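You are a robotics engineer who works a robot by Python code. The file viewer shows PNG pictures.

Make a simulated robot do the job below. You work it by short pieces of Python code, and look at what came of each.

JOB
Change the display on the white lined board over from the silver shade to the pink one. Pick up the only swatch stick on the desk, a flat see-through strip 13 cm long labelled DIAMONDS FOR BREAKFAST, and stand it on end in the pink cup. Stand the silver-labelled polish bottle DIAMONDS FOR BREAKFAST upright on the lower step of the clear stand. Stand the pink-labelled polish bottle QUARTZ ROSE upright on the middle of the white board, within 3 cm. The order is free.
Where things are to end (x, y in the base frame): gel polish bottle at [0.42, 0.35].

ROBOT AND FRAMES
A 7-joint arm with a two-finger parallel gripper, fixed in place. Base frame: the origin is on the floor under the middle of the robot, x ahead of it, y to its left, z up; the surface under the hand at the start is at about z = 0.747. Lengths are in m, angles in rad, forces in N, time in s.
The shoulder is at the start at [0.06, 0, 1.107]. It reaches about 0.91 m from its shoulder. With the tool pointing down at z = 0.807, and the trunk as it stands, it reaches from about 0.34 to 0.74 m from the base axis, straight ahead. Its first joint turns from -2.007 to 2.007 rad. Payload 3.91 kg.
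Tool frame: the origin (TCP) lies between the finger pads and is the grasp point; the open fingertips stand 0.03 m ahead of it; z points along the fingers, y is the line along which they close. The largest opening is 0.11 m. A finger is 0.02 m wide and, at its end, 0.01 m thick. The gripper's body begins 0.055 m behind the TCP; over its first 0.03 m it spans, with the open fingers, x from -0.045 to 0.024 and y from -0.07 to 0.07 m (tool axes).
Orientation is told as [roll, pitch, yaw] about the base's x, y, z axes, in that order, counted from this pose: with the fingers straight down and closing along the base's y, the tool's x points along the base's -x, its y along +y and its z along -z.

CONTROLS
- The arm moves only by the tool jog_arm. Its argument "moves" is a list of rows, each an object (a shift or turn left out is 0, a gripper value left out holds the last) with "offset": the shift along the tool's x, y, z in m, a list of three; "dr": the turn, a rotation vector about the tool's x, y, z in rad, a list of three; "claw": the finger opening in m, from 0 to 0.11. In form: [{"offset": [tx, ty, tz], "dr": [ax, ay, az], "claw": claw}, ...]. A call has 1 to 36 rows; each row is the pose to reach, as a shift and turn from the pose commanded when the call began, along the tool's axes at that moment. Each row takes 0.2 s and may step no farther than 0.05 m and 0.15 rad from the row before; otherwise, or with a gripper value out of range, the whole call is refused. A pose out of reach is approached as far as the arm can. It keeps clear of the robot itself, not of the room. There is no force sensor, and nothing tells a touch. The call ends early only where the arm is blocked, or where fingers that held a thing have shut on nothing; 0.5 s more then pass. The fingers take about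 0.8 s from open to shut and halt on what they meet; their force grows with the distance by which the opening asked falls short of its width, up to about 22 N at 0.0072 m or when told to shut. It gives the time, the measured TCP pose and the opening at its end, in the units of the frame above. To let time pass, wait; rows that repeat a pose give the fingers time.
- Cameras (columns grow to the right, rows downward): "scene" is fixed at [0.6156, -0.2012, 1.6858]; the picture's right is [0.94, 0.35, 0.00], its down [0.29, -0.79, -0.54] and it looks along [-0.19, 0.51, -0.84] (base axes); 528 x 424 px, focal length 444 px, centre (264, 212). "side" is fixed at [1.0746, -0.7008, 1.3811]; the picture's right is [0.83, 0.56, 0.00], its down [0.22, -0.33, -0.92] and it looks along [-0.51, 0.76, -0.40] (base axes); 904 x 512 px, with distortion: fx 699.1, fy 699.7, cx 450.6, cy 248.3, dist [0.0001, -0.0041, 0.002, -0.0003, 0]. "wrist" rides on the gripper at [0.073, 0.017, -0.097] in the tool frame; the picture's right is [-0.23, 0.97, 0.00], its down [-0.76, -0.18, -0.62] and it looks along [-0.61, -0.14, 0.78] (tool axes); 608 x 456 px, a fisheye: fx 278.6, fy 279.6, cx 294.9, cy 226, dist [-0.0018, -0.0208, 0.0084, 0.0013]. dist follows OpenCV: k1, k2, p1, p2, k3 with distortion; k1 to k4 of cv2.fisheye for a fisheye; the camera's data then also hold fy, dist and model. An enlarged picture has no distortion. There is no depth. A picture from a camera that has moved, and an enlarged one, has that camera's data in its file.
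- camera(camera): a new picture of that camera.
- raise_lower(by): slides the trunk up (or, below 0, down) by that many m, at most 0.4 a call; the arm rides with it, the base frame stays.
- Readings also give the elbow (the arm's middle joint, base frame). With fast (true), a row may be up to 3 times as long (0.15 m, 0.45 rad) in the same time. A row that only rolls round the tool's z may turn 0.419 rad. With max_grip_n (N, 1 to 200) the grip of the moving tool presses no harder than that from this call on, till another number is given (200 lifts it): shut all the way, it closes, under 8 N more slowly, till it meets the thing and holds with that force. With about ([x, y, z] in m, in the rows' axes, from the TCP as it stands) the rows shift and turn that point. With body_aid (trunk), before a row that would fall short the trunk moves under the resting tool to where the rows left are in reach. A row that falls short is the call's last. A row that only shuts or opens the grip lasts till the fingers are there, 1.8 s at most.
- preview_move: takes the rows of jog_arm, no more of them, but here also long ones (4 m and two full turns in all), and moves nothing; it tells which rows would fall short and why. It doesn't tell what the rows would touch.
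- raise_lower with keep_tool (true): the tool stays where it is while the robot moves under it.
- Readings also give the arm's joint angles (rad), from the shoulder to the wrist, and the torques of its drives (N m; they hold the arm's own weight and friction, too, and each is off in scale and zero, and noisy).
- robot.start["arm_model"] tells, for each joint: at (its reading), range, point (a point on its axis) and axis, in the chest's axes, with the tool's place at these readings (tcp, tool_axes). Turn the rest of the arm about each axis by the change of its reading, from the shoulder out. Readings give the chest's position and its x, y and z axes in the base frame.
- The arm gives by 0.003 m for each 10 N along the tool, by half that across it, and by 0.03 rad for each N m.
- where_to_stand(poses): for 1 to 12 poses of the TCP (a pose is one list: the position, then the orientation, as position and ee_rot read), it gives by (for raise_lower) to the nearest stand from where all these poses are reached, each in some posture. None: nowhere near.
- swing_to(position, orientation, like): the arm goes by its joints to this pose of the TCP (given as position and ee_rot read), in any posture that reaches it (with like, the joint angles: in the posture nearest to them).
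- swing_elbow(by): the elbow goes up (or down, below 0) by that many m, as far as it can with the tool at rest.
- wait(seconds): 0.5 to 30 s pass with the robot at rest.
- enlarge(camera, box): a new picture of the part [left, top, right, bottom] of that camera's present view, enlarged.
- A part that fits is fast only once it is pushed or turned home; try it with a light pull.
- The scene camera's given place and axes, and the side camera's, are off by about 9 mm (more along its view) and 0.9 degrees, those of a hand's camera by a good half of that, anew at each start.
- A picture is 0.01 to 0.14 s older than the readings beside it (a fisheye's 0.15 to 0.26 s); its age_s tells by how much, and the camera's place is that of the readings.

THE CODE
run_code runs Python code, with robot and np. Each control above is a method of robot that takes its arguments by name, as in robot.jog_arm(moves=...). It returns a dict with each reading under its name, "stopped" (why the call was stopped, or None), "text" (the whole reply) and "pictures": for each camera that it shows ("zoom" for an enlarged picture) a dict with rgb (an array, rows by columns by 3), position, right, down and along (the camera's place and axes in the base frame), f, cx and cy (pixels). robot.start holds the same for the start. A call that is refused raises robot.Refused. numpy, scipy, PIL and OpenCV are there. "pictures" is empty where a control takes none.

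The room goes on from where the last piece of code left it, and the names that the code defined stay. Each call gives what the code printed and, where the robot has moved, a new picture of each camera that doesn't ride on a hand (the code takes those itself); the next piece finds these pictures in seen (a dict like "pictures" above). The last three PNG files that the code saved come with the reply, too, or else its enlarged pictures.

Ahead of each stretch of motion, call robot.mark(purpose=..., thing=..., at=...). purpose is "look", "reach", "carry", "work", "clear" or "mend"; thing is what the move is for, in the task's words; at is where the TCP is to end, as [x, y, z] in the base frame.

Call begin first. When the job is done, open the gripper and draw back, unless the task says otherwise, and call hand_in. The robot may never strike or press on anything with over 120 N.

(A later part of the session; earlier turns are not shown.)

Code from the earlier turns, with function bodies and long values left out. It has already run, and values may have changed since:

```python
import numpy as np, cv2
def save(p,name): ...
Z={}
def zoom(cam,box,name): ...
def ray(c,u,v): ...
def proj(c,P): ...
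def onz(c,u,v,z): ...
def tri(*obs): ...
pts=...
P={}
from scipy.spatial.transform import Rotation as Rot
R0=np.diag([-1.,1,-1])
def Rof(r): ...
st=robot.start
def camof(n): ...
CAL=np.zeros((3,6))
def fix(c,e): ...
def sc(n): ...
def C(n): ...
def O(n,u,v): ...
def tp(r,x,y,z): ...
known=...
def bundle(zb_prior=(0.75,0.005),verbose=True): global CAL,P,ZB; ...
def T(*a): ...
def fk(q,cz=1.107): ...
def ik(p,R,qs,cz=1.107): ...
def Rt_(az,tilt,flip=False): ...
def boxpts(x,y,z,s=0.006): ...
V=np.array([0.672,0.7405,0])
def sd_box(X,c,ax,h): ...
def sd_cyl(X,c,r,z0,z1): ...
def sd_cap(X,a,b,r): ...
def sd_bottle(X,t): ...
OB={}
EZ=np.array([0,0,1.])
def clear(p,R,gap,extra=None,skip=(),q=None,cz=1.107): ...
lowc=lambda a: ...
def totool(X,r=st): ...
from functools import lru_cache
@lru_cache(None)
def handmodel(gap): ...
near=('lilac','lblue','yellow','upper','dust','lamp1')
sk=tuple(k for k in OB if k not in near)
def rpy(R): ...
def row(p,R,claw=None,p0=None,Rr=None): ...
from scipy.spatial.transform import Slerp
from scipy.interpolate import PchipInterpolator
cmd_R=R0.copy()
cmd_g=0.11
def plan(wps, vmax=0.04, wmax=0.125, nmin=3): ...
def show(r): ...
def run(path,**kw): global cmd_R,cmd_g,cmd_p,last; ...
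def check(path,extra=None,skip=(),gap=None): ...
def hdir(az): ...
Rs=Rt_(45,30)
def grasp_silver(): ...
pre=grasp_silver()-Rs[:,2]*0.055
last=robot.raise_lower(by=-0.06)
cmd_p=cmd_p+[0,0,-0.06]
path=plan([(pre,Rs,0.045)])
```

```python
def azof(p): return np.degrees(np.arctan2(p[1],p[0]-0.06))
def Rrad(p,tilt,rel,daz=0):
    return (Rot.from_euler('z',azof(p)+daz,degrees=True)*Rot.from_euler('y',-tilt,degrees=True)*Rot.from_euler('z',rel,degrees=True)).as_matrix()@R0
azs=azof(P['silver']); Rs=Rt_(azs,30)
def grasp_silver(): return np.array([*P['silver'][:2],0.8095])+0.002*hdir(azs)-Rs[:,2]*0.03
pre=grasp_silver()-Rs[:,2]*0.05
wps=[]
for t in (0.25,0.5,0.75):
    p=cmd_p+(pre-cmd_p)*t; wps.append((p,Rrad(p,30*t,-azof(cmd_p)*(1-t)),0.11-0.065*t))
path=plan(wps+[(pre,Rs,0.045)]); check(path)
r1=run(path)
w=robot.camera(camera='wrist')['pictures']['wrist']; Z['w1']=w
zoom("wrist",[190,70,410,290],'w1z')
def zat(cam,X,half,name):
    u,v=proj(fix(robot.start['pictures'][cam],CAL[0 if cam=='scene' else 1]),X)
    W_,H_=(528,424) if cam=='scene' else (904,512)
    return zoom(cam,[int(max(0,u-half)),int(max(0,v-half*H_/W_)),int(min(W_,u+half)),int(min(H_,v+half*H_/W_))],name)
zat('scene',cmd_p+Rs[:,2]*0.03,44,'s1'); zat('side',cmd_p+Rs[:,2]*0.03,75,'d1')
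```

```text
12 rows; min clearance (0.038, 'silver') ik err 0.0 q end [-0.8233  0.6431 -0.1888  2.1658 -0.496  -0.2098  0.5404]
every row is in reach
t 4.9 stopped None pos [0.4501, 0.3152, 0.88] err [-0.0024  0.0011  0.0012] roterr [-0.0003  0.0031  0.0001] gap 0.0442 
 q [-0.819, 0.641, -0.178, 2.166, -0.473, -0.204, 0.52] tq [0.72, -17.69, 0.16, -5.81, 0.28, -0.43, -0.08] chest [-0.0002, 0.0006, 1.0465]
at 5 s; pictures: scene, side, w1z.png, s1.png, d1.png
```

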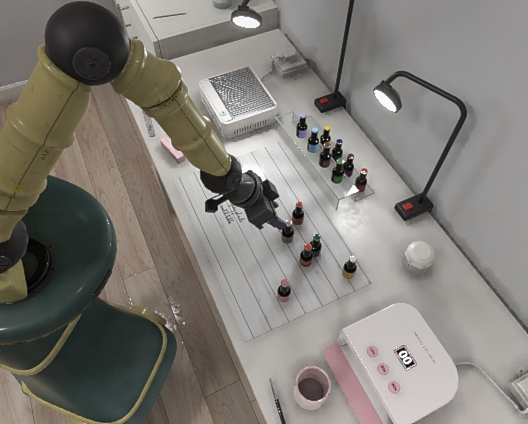

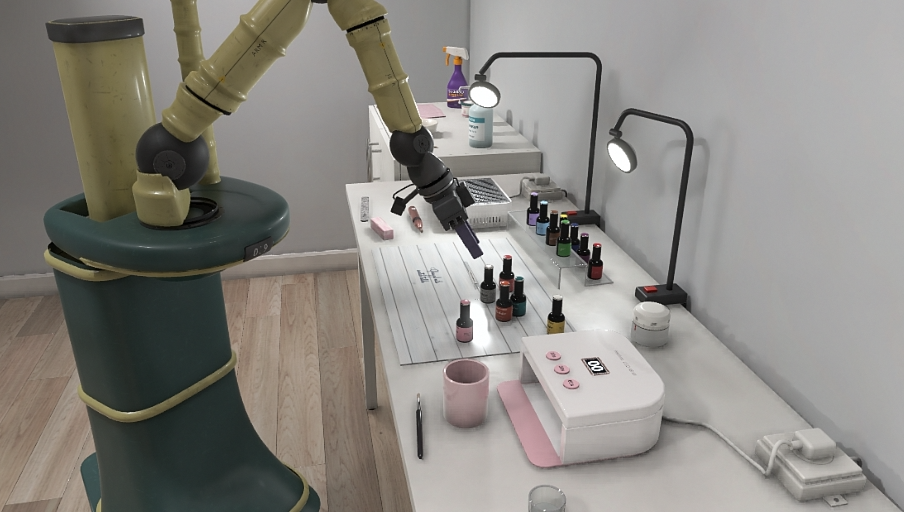

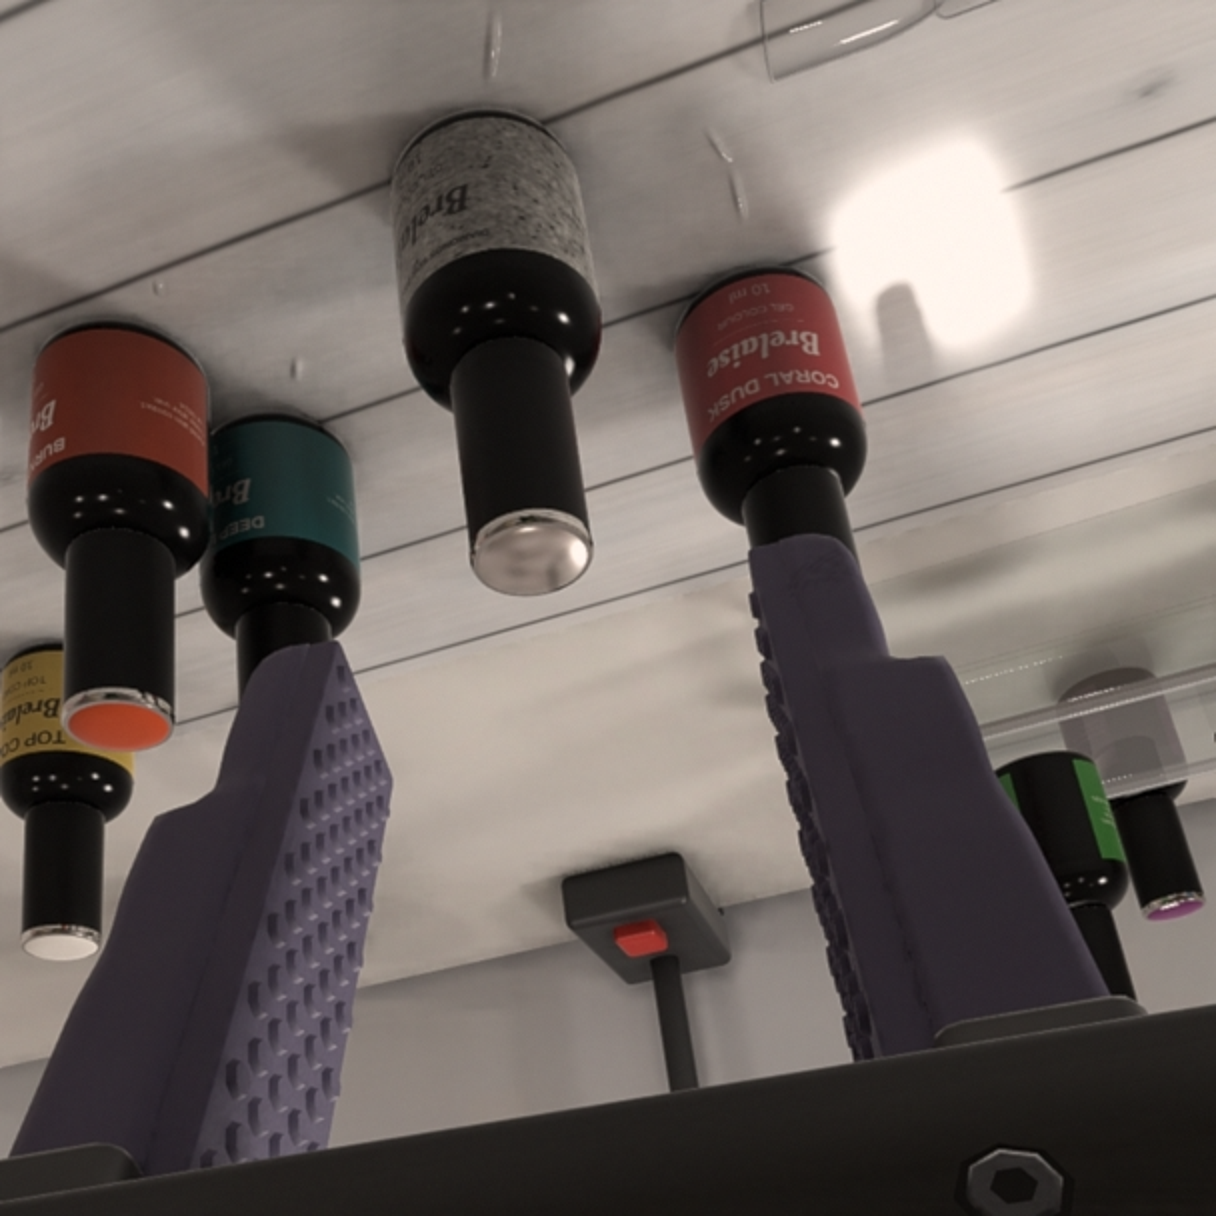

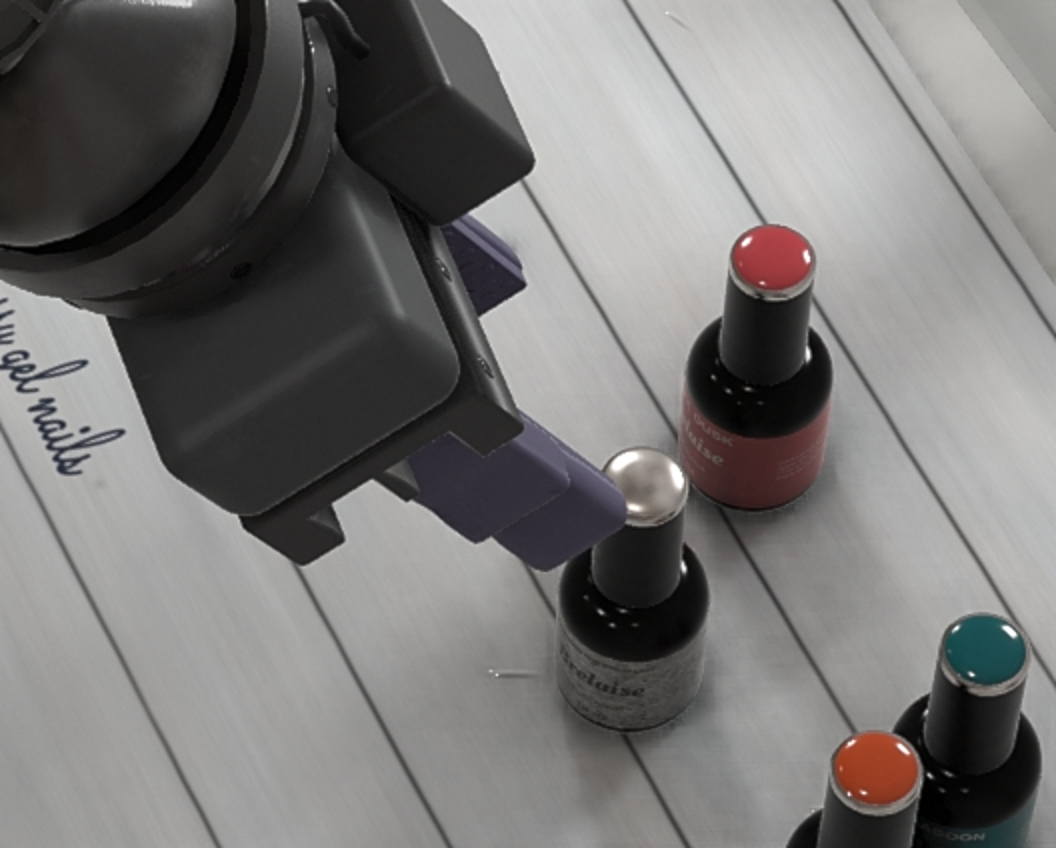

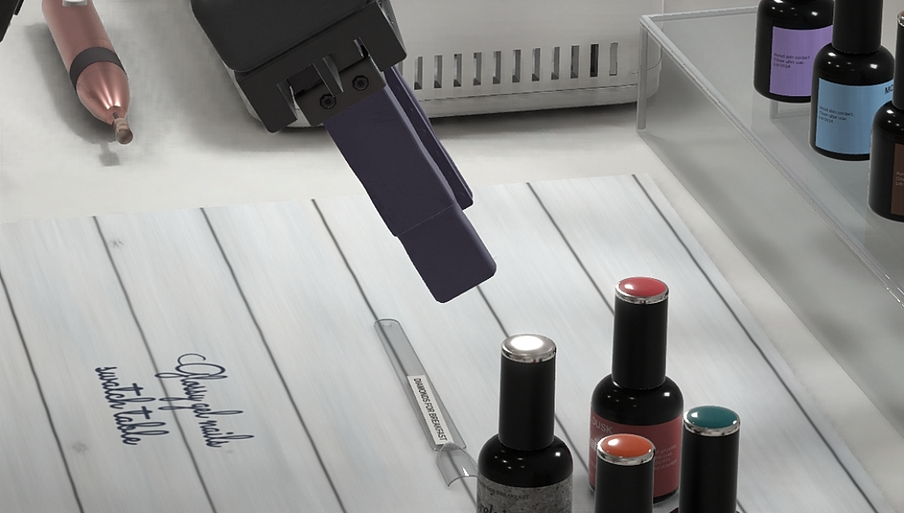

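```python
for k,uv in dict(silver=(532,557),orange=(118,726),white=(61,946),purple=(1174,910),b_knot2=(1152,90)).items():
    print(k,proj(C('w1z'),P[k])*2-uv); pts[k].append(('w1z',*uv))
g=r1['finger_gap']/2
new=[('w1z',337,641,tp(r1,.01,-g,.03)),('w1z',393,778,tp(r1,-.01,-g,.03)),('w1z',749,549,tp(r1,.01,g,.03)),('s1',526,284,tp(r1,-.01,g,.03)),('d1',474,205,tp(r1,-.01,g,.03)),('d1',497,268,tp(r1,-.01,-g,.03))]
for n,u,v,X in new: print(n,proj(C(n),X)*sc(n)-[u,v])
known+=new
bundle()
zoom("wrist",[290,10,470,130],'w1s');
```

```text
silver [20.8836 14.4458]
orange [23.4022  5.5711]
white [13.0846  2.2005]
purple [10.0506  3.4397]
b_knot2 [18.8788  7.4106]
w1z [ 7.0629 -6.0866]
w1z [6.7844 3.4724]
w1z [-6.1008  0.334 ]
s1 [ 0.5152 14.7592]
d1 [-3.8147  4.211 ]
d1 [-8.119  -1.0208]
rms 0.4360994956780875 max 1.6787966157630443 zb 0.7494672936516389 0.0007307564993111025
[[-0.0011 -0.0031  0.0064  0.0154  0.0081  0.0154]
 [-0.0029  0.0009  0.005  -0.004   0.011   0.0005]
 [ 0.002   0.0027  0.0003 -0.0034  0.0013  0.0059]]
pink [0.5207 0.1905 0.8224] [0.0009 0.001  0.0012] [0.0001, 0.0001]
silver [0.4821 0.335  0.8221] [0.0006 0.0006 0.0007] [0.0004, 0.0004, 0.0005]
red [0.4907 0.3933 0.8226] [0.0008 0.0013 0.0012] [0.0002, 0.0002]
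teal [0.5539 0.321  0.8228] [0.0008 0.0012 0.0012] [0.0004, 0.0004]
orange [0.5422 0.29   0.8222] [0.0007 0.0006 0.0007] [0.0001, 0.0002, 0.0003]
white [0.643  0.2937 0.8224] [0.0008 0.0007 0.0007] [0.0003, 0.0002, 0.0002]
b_farleft [0.1386 0.4063 0.7494] [0.0007 0.0008 0.0008] [0.0006, 0.0005, 0.0003]
b_farright [0.3645 0.6308 0.7494] [0.0007 0.0012 0.0008] [0.0003, 0.0004, 0.0003]
b_nearleft [0.476  0.0666 0.7494] [0.0009 0.0008 0.0008] [0.0007, 0.0007]
lilac [0.4242 0.6325 0.8687] [0.0008 0.0018 0.0012] [0.0002, 0.0002]
lblue [0.4669 0.5935 0.8688] [0.0008 0.0017 0.0012] [0.0001, 0.0001]
brown [0.5099 0.5541 0.8692] [0.0008 0.0016 0.0012] [0.0, 0.0]
green [0.5527 0.5142 0.869 ] [0.0007 0.0016 0.0012] [0.0, 0.0]
yellow [0.4878 0.6561 0.8225] [0.0009 0.0019 0.0013] [0.0002, 0.0002]
blue [0.5304 0.6189 0.823 ] [0.0008 0.0018 0.0013] [0.0002, 0.0002]
purple [0.5707 0.5789 0.8235] [0.0007 0.0013 0.0008] [0.0002, 0.0001, 0.0002]
red2 [0.6134 0.5434 0.823 ] [0.0008 0.0016 0.0012] [0.0002, 0.0002]
st_top_nearL [0.5744 0.4551 0.7962] [0.0008 0.0014 0.0012] [0.0001, 0.0001]
st_top_nearR [0.6124 0.4975 0.7974] [0.0008 0.0015 0.0013] [0.0003, 0.0003]
st_bot_nearL [0.5745 0.4565 0.7496] [0.0008 0.0014 0.0013] [0.0, 0.0]
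st_bot_nearM [0.6128 0.4981 0.7484] [0.0009 0.0015 0.0013] [0.0, 0.0]
st_low_nearR [0.6539 0.5427 0.7509] [0.001  0.0016 0.0014] [0.0001, 0.0001]
st_top_farL [0.3385 0.6727 0.795 ] [0.001  0.0019 0.0013] [0.0001, 0.0001]
cup [0.6335 0.0131 0.8234] [0.001  0.001  0.0011] [0.0001, 0.0001]
b_l0 [0.1525 0.4198 0.7495] [0.0007 0.0008 0.0008] [0.0001, 0.0003, 0.0004]
b_l1 [0.1821 0.4492 0.7495] [0.0007 0.0008 0.0008] [0.0001, 0.0005, 0.0004]
b_l2 [0.2119 0.4789 0.7495] [0.0007 0.0009 0.0008] [0.0003, 0.0001, 0.0002]
b_l3 [0.2415 0.5078 0.7495] [0.0007 0.0009 0.0008] [0.0003, 0.0002, 0.0001]
b_l4 [0.2717 0.5383 0.7494] [0.0007 0.001  0.0008] [0.0002, 0.0002, 0.0001]
b_l5 [0.3017 0.5681 0.7494] [0.0007 0.001  0.0008] [0.0004, 0.0003, 0.0001]
b_l6 [0.3311 0.5976 0.7494] [0.0007 0.0011 0.0008] [0.0003, 0.0003, 0.0001]
b_l7 [0.3611 0.6271 0.7494] [0.0007 0.0012 0.0008] [0.0002, 0.0002, 0.0001]
b_knot1 [0.2342 0.4626 0.7496] [0.0007 0.0009 0.0008] [0.0002, 0.0002]
b_knot2 [0.4274 0.4272 0.7495] [0.0006 0.0009 0.0008] [0.0002, 0.0002, 0.0003]
b_n0 [0.4897 0.0795 0.7495] [0.0009 0.0008 0.0008] [0.0003, 0.0003]
b_n1 [0.5193 0.1091 0.7495] [0.0009 0.0008 0.0008] [0.0003, 0.0003]
b_n2 [0.5491 0.1385 0.7495] [0.0008 0.0008 0.0008] [0.0002, 0.0002]
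bit [0.1823 0.5391 0.7571] [0.0007 0.0009 0.0009] [0.0004, 0.0002, 0.0003]
lab_far [0.3883 0.423  0.7524] [0.0007 0.001  0.001 ] [0.0004, 0.0006, 0.0003]
s_grip [-2.7  0.1]; s_grip [-4.9 -0.3]; s_grip [ 3.5 -3.8]; d_grip [-1.2 -0.3]; d_grip [-2.4 -0.3]; d_grip [4.  0.4]; w0_fing [6.  1.4]; w0_fing [ 3.  -3.9]; w0_fing [-5.   3.5]; w0_fing [-7.2 -5.3]; w1z [ 5.4 -6.3]; w1z [6.1 2.5]; w1z [-9.9 -1.5]; s1 [3.4 1. ]; d1 [0.2 0.1]; d1 [-3.2 -5.5];
at 5 s; pictures: w1s.png
```

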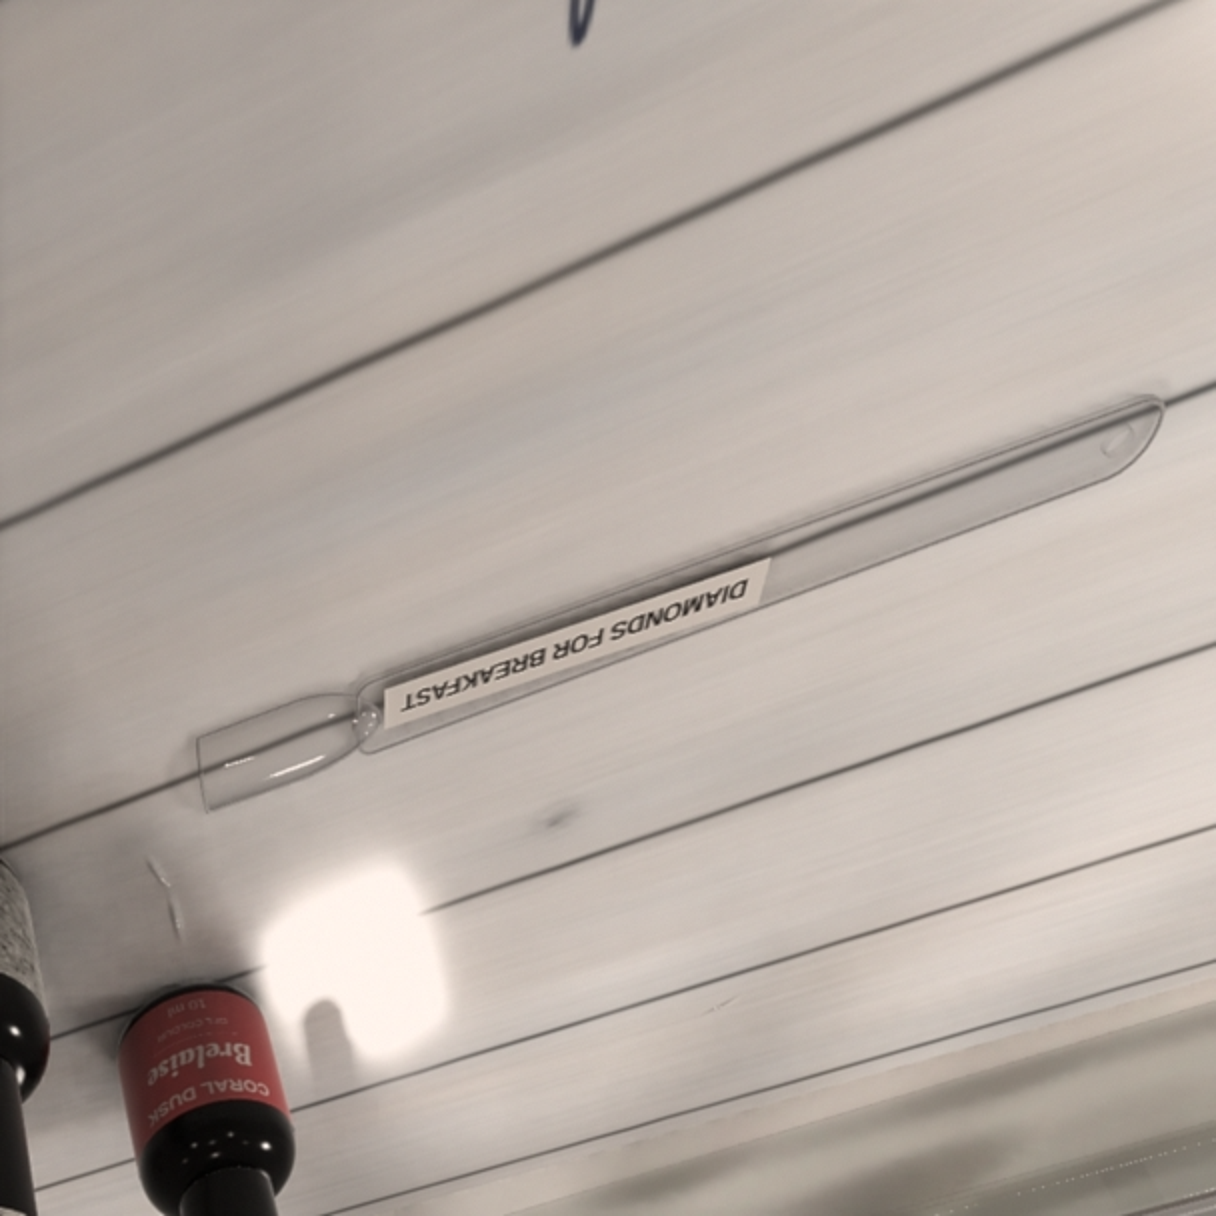

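```python
def sync(k=0.5):
    global cmd_p
    cmd_p=cmd_p+k*(np.array(last['position'])-cmd_p)
sync(0.7)
gs=np.array([*P['silver'][:2],0.808])+0.002*hdir(azs)-Rs[:,2]*0.03
robot.mark(purpose="reach",thing="silver-labelled polish bottle DIAMONDS FOR BREAKFAST",at=gs.tolist())
r=run(plan([(gs,Rs,0.034)],vmax=0.02))
if np.linalg.norm(np.array(r['position'])-gs)<0.003 and not r['stopped']:
    r2=run([(gs,Rs,0.0)],max_grip_n=18)
zoom("wrist",[210,90,390,270],'w2z'); zat('side',P['silver']-[0,0,0.01],75,'d2');
```

```text
t 6.3 stopped None pos [0.4737, 0.3267, 0.8339] err [ 0.0017 -0.0002 -0.0001] roterr [-0.0003  0.0031  0.0001] gap 0.0348 
 q [-0.805, 0.785, -0.18, 2.068, -0.456, -0.253, 0.51] tq [0.22, -20.79, -1.0, -5.18, 0.35, -0.41, -0.09] chest [0.0005, 0.0006, 1.0465]
t 7.5 stopped None pos [0.4739, 0.3272, 0.8343] err [0.0019 0.0003 0.0003] roterr [-0.0015  0.0047  0.0001] gap 0.0161 
 q [-0.803, 0.784, -0.178, 2.066, -0.457, -0.248, 0.51] tq [0.87, -20.75, -0.44, -5.53, 0.27, -0.37, -0.04] chest [0.0006, 0.0006, 1.0465]
at 8 s; pictures: scene, side, w2z.png, d2.png
```

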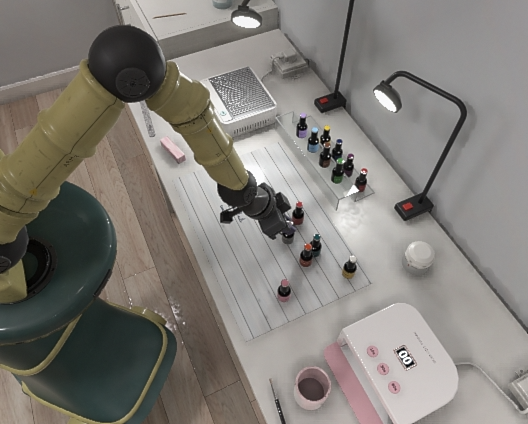

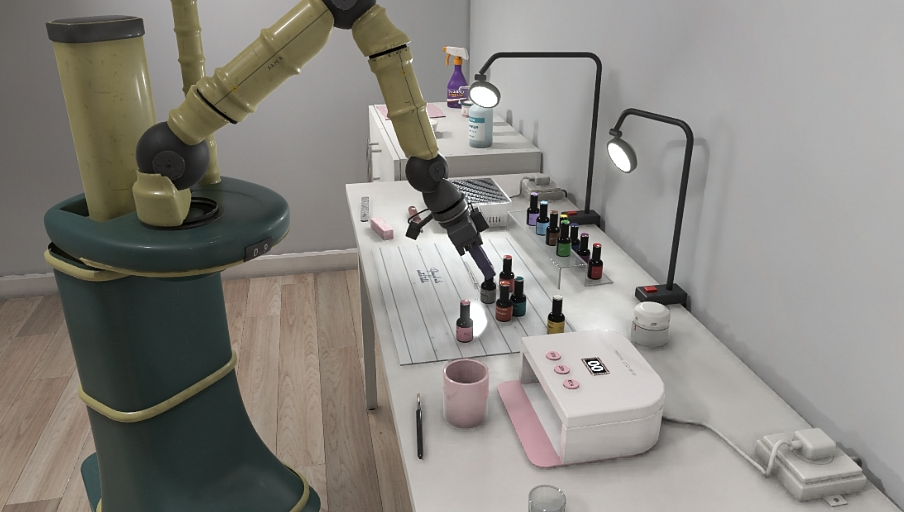

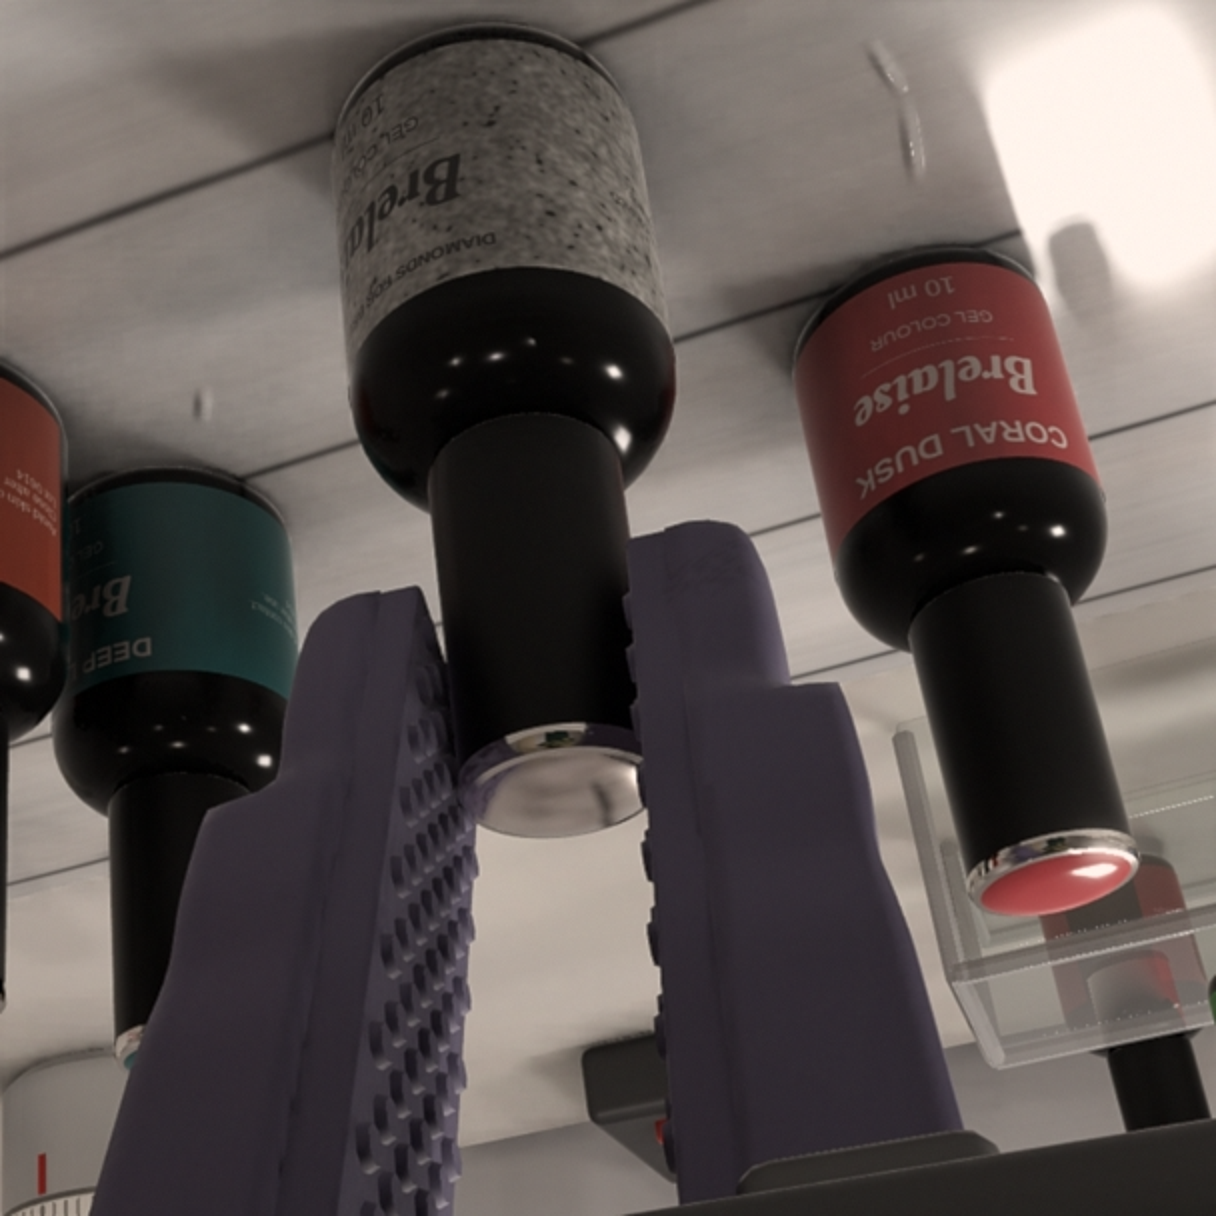

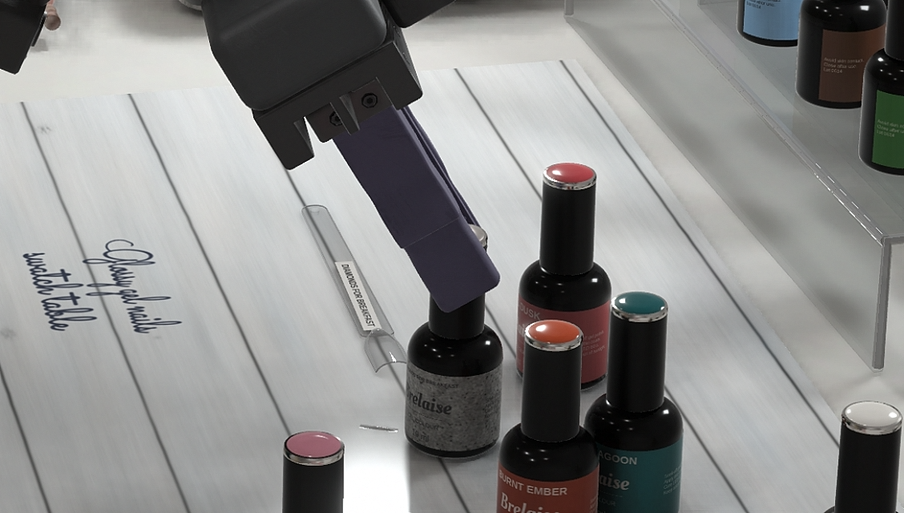

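```python
sync(0.6)
for k in ['pink','red','teal','orange','white','lilac','lblue','brown','green','yellow','blue','purple','red2']:
    OB[k]=(lambda X,t=P[k].copy(): sd_bottle(X,t))
del OB['silver']
cn={nm:onz(*O('s_stand',u,v),z) for nm,u,v,z in [('tfL',129,130,.796),('tfR',262,77,.796),('lfR',385,113,.750),('lnR',856,682,.750),('tnR',736,669,.796),('tnL',593,738,.796)]}
print(cn)
U=cn['lfR']-cn['lnR']+cn['tfL']-cn['tnL']; U/=np.linalg.norm(U); V=np.array([U[1],-U[0],0])
upc=(cn['tfL']+cn['tfR']+cn['tnL']+cn['tnR'])/4; upc[2]=0.772
OB['upper']=lambda X: sd_box(X,upc,[U,V,EZ],[.161,.030,.025])
e0=(cn['tfR']+cn['lfR'])/2; e0[2]=0
print(U,e0,[((P[k]-e0)@V).round(4) for k in('yellow','blue','purple','red2','lilac')], [P[k][2].round(4) for k in('yellow','blue','purple','red2','silver','red','teal','white')])
btop=totool(P['silver'],r2); bbot=totool(np.array([*P['silver'][:2],ZB]),r2); bax=(btop-bbot)/np.linalg.norm(btop-bbot)
e1=np.cross([0,1,0],bax)
bot=np.array([[*(bbot+bax*h+rr*(np.cos(a)*e1+np.sin(a)*np.array([0,1,0]))),0] for h,rr in((0,.0147),(.012,.0147),(.024,.0147),(.036,.0147),(.05,.0087),(.072,.0087)) for a in np.arange(0,6.28,.3)])
def pose_b(B,az,tilt=30):
    R=Rt_(az,tilt); return np.array(B)-R@bbot,R
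for a in (0.03,0.035,0.04):
  for az in (70,75,80):
    B=e0-U*a+[0,0,0.75]; p,R=pose_b(B,az); W=p-R[:,2]*.205
    print(a,az,B,np.linalg.norm(W-[.06,0,1.0465]).round(4),clear(p,R,0.03,bot))
```

```text
{'tfL': array([0.3388, 0.6718, 0.796 ]), 'tfR': array([0.3779, 0.7158, 0.796 ]), 'lfR': array([0.4184, 0.76  , 0.75  ]), 'lnR': array([0.6539, 0.5434, 0.75  ]), 'tnR': array([0.6127, 0.4988, 0.796 ]), 'tnL': array([0.5743, 0.4551, 0.796 ])}
[-0.736  0.677  0.   ] [0.3982 0.7379 0.    ] [np.float64(0.0004), np.float64(0.002), np.float64(-0.0002), np.float64(0.0026), np.float64(-0.0599)] [np.float64(0.8225), np.float64(0.823), np.float64(0.8235), np.float64(0.823), np.float64(0.8221), np.float64(0.8226), np.float64(0.8228), np.float64(0.8224)]
0.03 70 [0.4202 0.7176 0.75  ] 0.6906 [(0.01, 'lilac'), (0.015, 'upper'), (0.036, 'lblue')]
0.03 75 [0.4202 0.7176 0.75  ] 0.6925 [(0.012, 'lilac'), (0.015, 'upper'), (0.036, 'lblue')]
0.03 80 [0.4202 0.7176 0.75  ] 0.6954 [(0.013, 'lilac'), (0.014, 'upper'), (0.038, 'lblue')]
0.035 70 [0.4239 0.7142 0.75  ] 0.6893 [(0.008, 'lilac'), (0.015, 'upper'), (0.032, 'lblue')]
0.035 75 [0.4239 0.7142 0.75  ] 0.6913 [(0.01, 'lilac'), (0.015, 'upper'), (0.032, 'lblue')]
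0.035 80 [0.4239 0.7142 0.75  ] 0.6943 [(0.011, 'lilac'), (0.014, 'upper'), (0.035, 'lblue')]
0.04 70 [0.4276 0.7108 0.75  ] 0.6881 [(0.006, 'lilac'), (0.015, 'upper'), (0.028, 'lblue')]
0.04 75 [0.4276 0.7108 0.75  ] 0.6901 [(0.008, 'lilac'), (0.015, 'upper'), (0.029, 'lblue')]
0.04 80 [0.4276 0.7108 0.75  ] 0.6932 [(0.009, 'lilac'), (0.014, 'upper'), (0.032, 'lblue')]
at 8 s; pictures: none, as the robot has not moved
```

```python
Bt=e0-U*0.033+[0,0,0.750]; AZ=77
S=np.array([*P['silver'][:2],ZB])
wps=[(*pose_b(S+[0,0,0.04],azs),0),(*pose_b(S+[-0.015,0.03,0.10],azs+4),0),(*pose_b([0.42,0.50,0.87],57),0),(*pose_b([0.378,0.625,0.855],72),0),(*pose_b([0.395,0.683,0.835],AZ),0),(*pose_b(Bt+[0,0,0.058],AZ),0)]
path=plan(wps,vmax=0.035); check(path,bot,gap=0.017)
mc=min(clear(p,R,0.017,bot)[0] for p,R,g in path)
if mc[0]>0.012:
    robot.mark(purpose="carry",thing="silver-labelled polish bottle DIAMONDS FOR BREAKFAST",at=pose_b(Bt,AZ)[0].tolist())
    r3=run(path)
    zoom("wrist",[170,40,410,280],'w3z'); zat('scene',Bt+[0,0,0.07],50,'s3'); zat('side',Bt+[0,0,0.1],85,'d3')
```

```text
17 rows; min clearance (0.019, 'upper') ik err 0.0 q end [-0.9167  1.3173  0.589   0.5877 -0.5147  0.811  -0.1402]
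every row is in reach
t 11.4 stopped None pos [0.4211, 0.6996, 0.8913] err [ 0.0005 -0.0043 -0.0015] roterr [ 0.0082 -0.0019  0.0021] gap 0.0161 
 q [-0.892, 1.304, 0.627, 0.648, -0.569, 0.778, -0.11] tq [1.38, -29.62, 4.83, -7.98, 0.26, -0.63, -0.02] chest [0.0005, 0.0006, 1.0465]
at 11 s; pictures: scene, side, w3z.png, s3.png, d3.png
```

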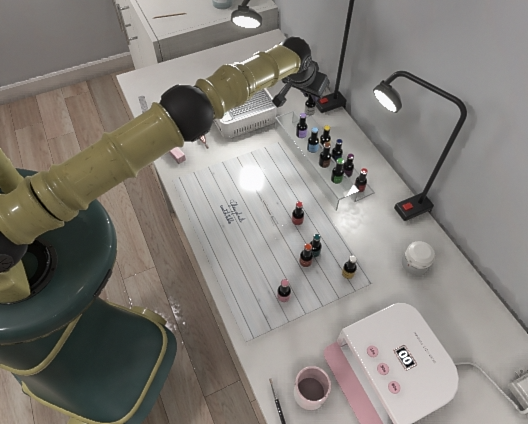

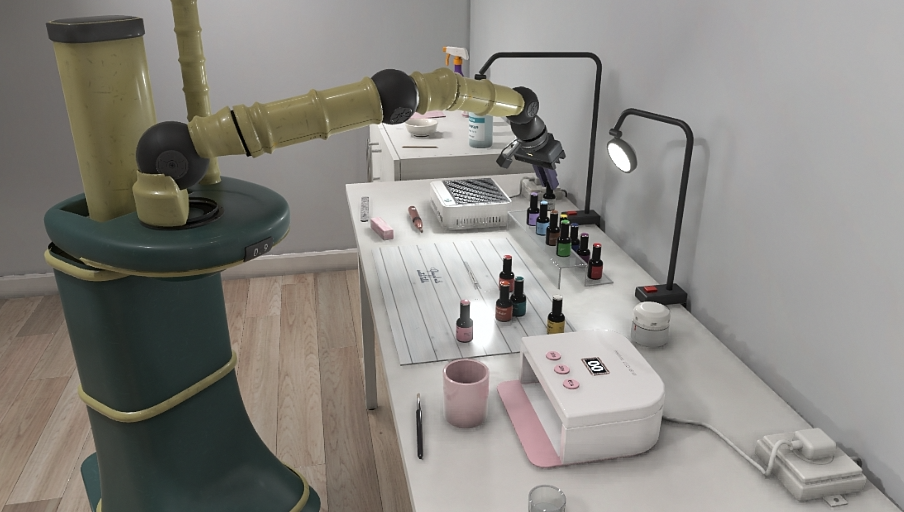

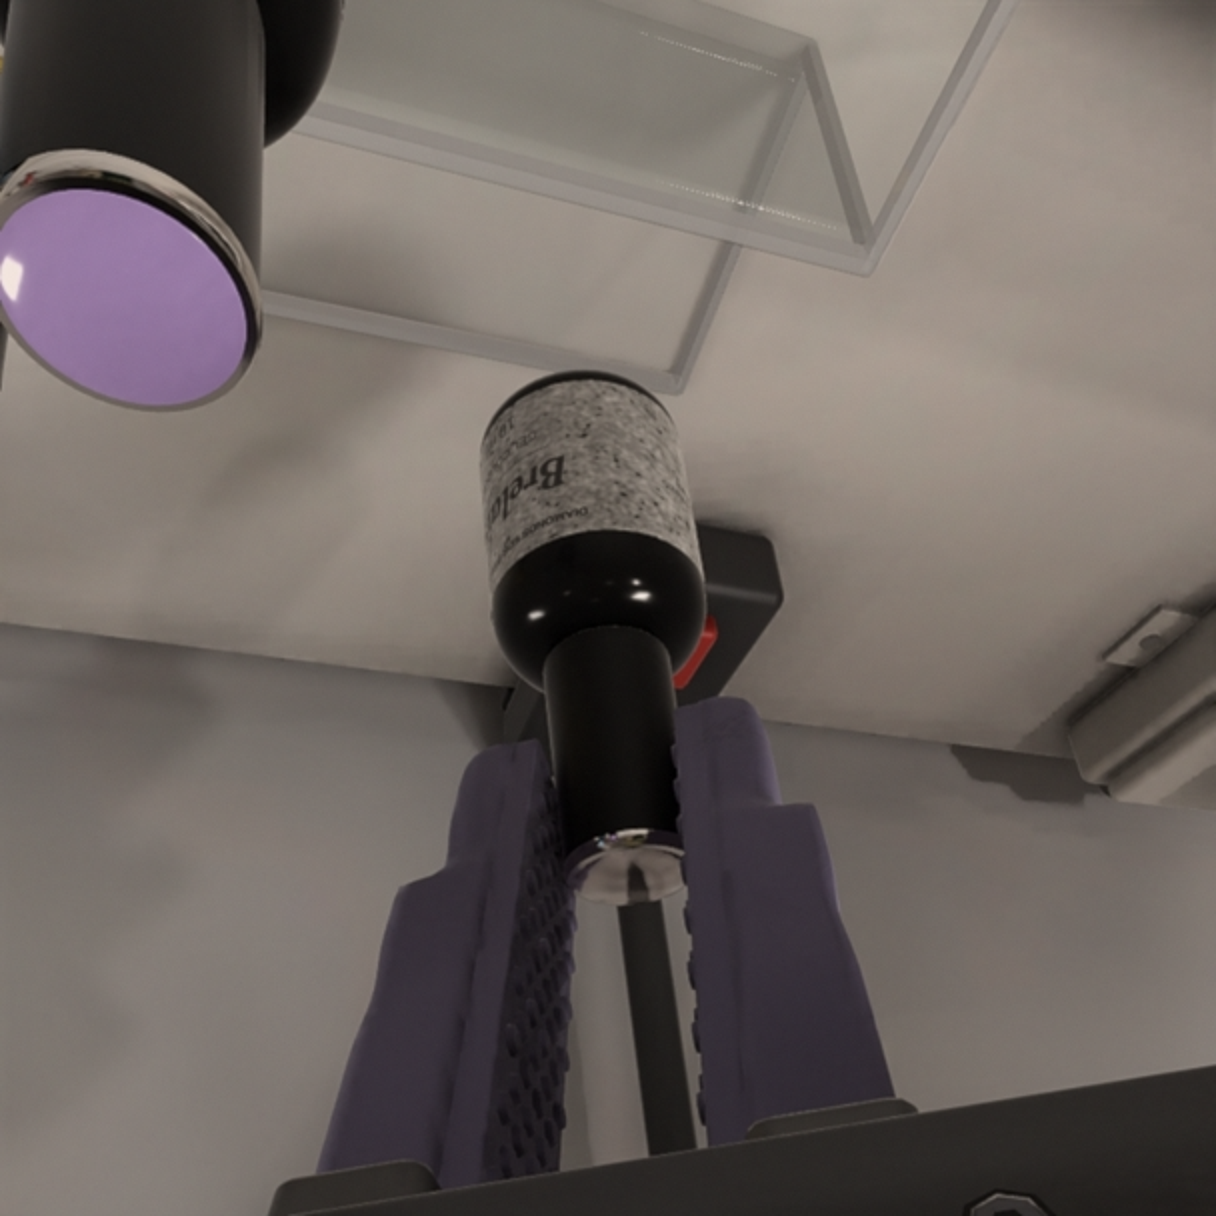

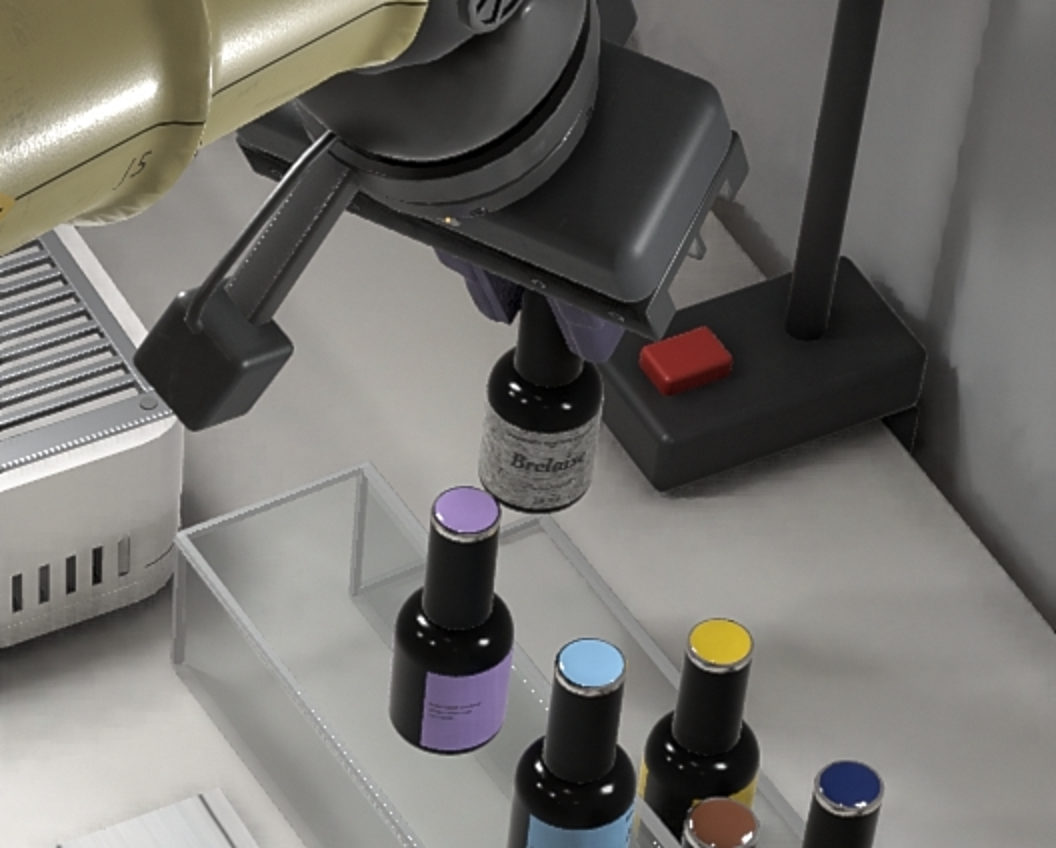

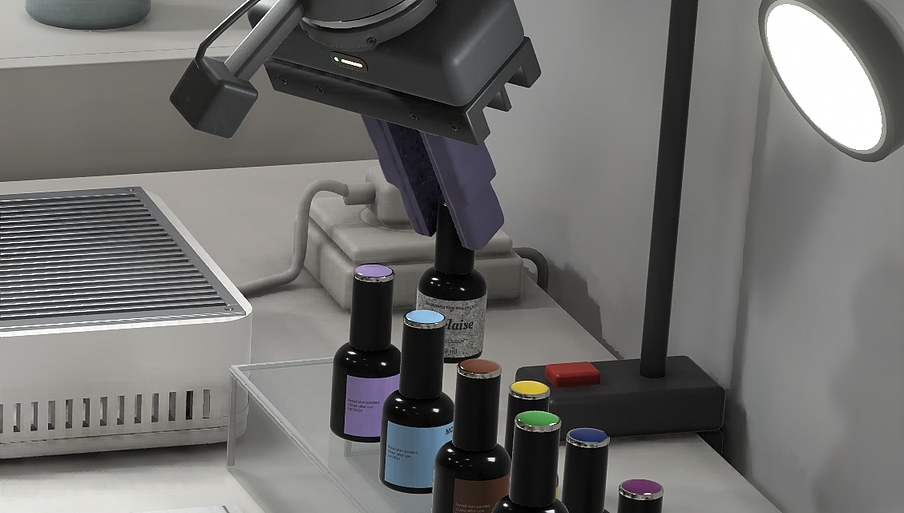

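```python
print('lilac',proj(C('w3z'),P['lilac'])*2,'seen (122,295)')
for k,uv in (('tfR',(872,277)),('lfR',(683,394))): print(k,proj(C('w3z'),cn[k])*2,uv)
print(T(('w3z',872,277),('s3',369,461)),T(('w3z',683,394),('s3',548,513)),T(('w3z',122,295),('s3',467,510),('d3',374,271)))
print('rail corner',tp(r3,.023,-.0555,-.055),T(('s3',660,339),('d3',476,145)))
# has the bottle moved in the hand?
for n,r,uv in (('w2z',r2,(492,22)),('w3z',r3,(583,370))):
    o,d=ray(*O(n,*uv)); print(n,Rof(r).T@d)
pm=np.array(r3['position']); Rm=Rof(r3)
print('bottom now',pm+Rm@bbot,'axis',Rm@bax)
print(clear(pm-[0,0,(pm+Rm@bbot)[2]-0.75],Rm,0.03,bot))
print(fk(np.array(r3['joint angles']),1.0465)[0])
```

```text
lilac [ 82.4928 299.9866] seen (122,295)
tfR [851.6017 271.1103] (872, 277)
lfR [667.9099 389.4817] (683, 394)
(array([0.3753, 0.7271, 0.7851]), [0.0002, 0.0002]) (array([0.4176, 0.7694, 0.7414]), [0.0005, 0.0005]) (array([0.4237, 0.6345, 0.8672]), [0.0008, 0.0009, 0.0008])
rail corner [0.4646 0.6407 0.927 ] (array([0.4646, 0.6392, 0.929 ]), [0.0007, 0.0007])
w2z [-0.1618 -0.075   0.984 ]
w3z [-0.1598 -0.0781  0.9841]
bottom now [0.4231 0.7119 0.8066] axis [-0.0046 -0.0123  0.9999]
[(0.007, 'lilac'), (0.012, 'upper'), (0.03, 'lblue')]
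[0.4193 0.7012 0.891 ]
at 11 s; pictures: none, as the robot has not moved
```

```python
pts['lilac'].append(('w3z',122,295))
pts['tfR']=[('w3z',872,277),('s3',369,461)]
off=np.mean([onz(*O('w3z',872,277),.796)-cn['tfR'],onz(*O('w3z',683,394),.75)-cn['lfR'],onz(*O('w3z',122,295),P['lilac'][2])-P['lilac']],0); print('off',off,onz(*O('w3z',122,295),P['lilac'][2])-P['lilac'])
del pts['tfR']
Bt2=Bt+off+U*0.001+V*0.001
pt2,R2=pose_b(Bt2,AZ)
print(Bt2,clear(pt2-off,R2,0.03,bot),np.linalg.norm(pt2-R2[:,2]*.205-[.06,0,1.0465]))
dp=pm-cmd_p; dR=Rot.from_matrix(Rm@cmd_R.T).as_rotvec(); print(dp,dR)
```

```text
off [-0.0024  0.002   0.    ] [-0.0024  0.001   0.    ]
[0.42   0.7189 0.75  ] [(0.012, 'lilac'), (0.016, 'upper'), (0.036, 'lblue')] 0.6945905419273297
[ 0.0005 -0.0043 -0.0015] [ 0.0082 -0.0019  0.0021]
at 11 s; pictures: none, as the robot has not moved
```

```python
sync(0.9); cmd_R=Rot.from_rotvec(dR*0.9).as_matrix()@cmd_R
robot.mark(purpose="carry",thing="silver-labelled polish bottle DIAMONDS FOR BREAKFAST",at=pt2.tolist())
r4=run(plan([(pt2+[0,0,0.035],R2,0),(pt2+[0,0,0.0005],R2,0)],vmax=0.014))
pm=np.array(r4['position']); Rm=Rof(r4); print('bottom now',pm+Rm@bbot,'axis',Rm@bax)
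zoom("wrist",[170,40,410,280],'w4z'); zat('scene',Bt+[0,0,0.05],44,'s4'); zat('side',Bt+[0,0,0.07],75,'d4');
```

```text
t 13.2 stopped None pos [0.4195, 0.71, 0.836] err [0.0013 0.0027 0.0007] roterr [-0.0064  0.0059  0.0036] gap 0.0161 
 q [-0.939, 1.44, 0.623, 0.494, -0.56, 0.789, -0.159] tq [0.73, -30.33, 4.39, -8.01, 0.28, -0.45, 0.0] chest [0.0005, 0.0007, 1.0464]
bottom now [0.4208 0.7211 0.7511] axis [0.0032 0.0023 1.    ]
at 13 s; pictures: scene, side, w4z.png, s4.png, d4.png
```

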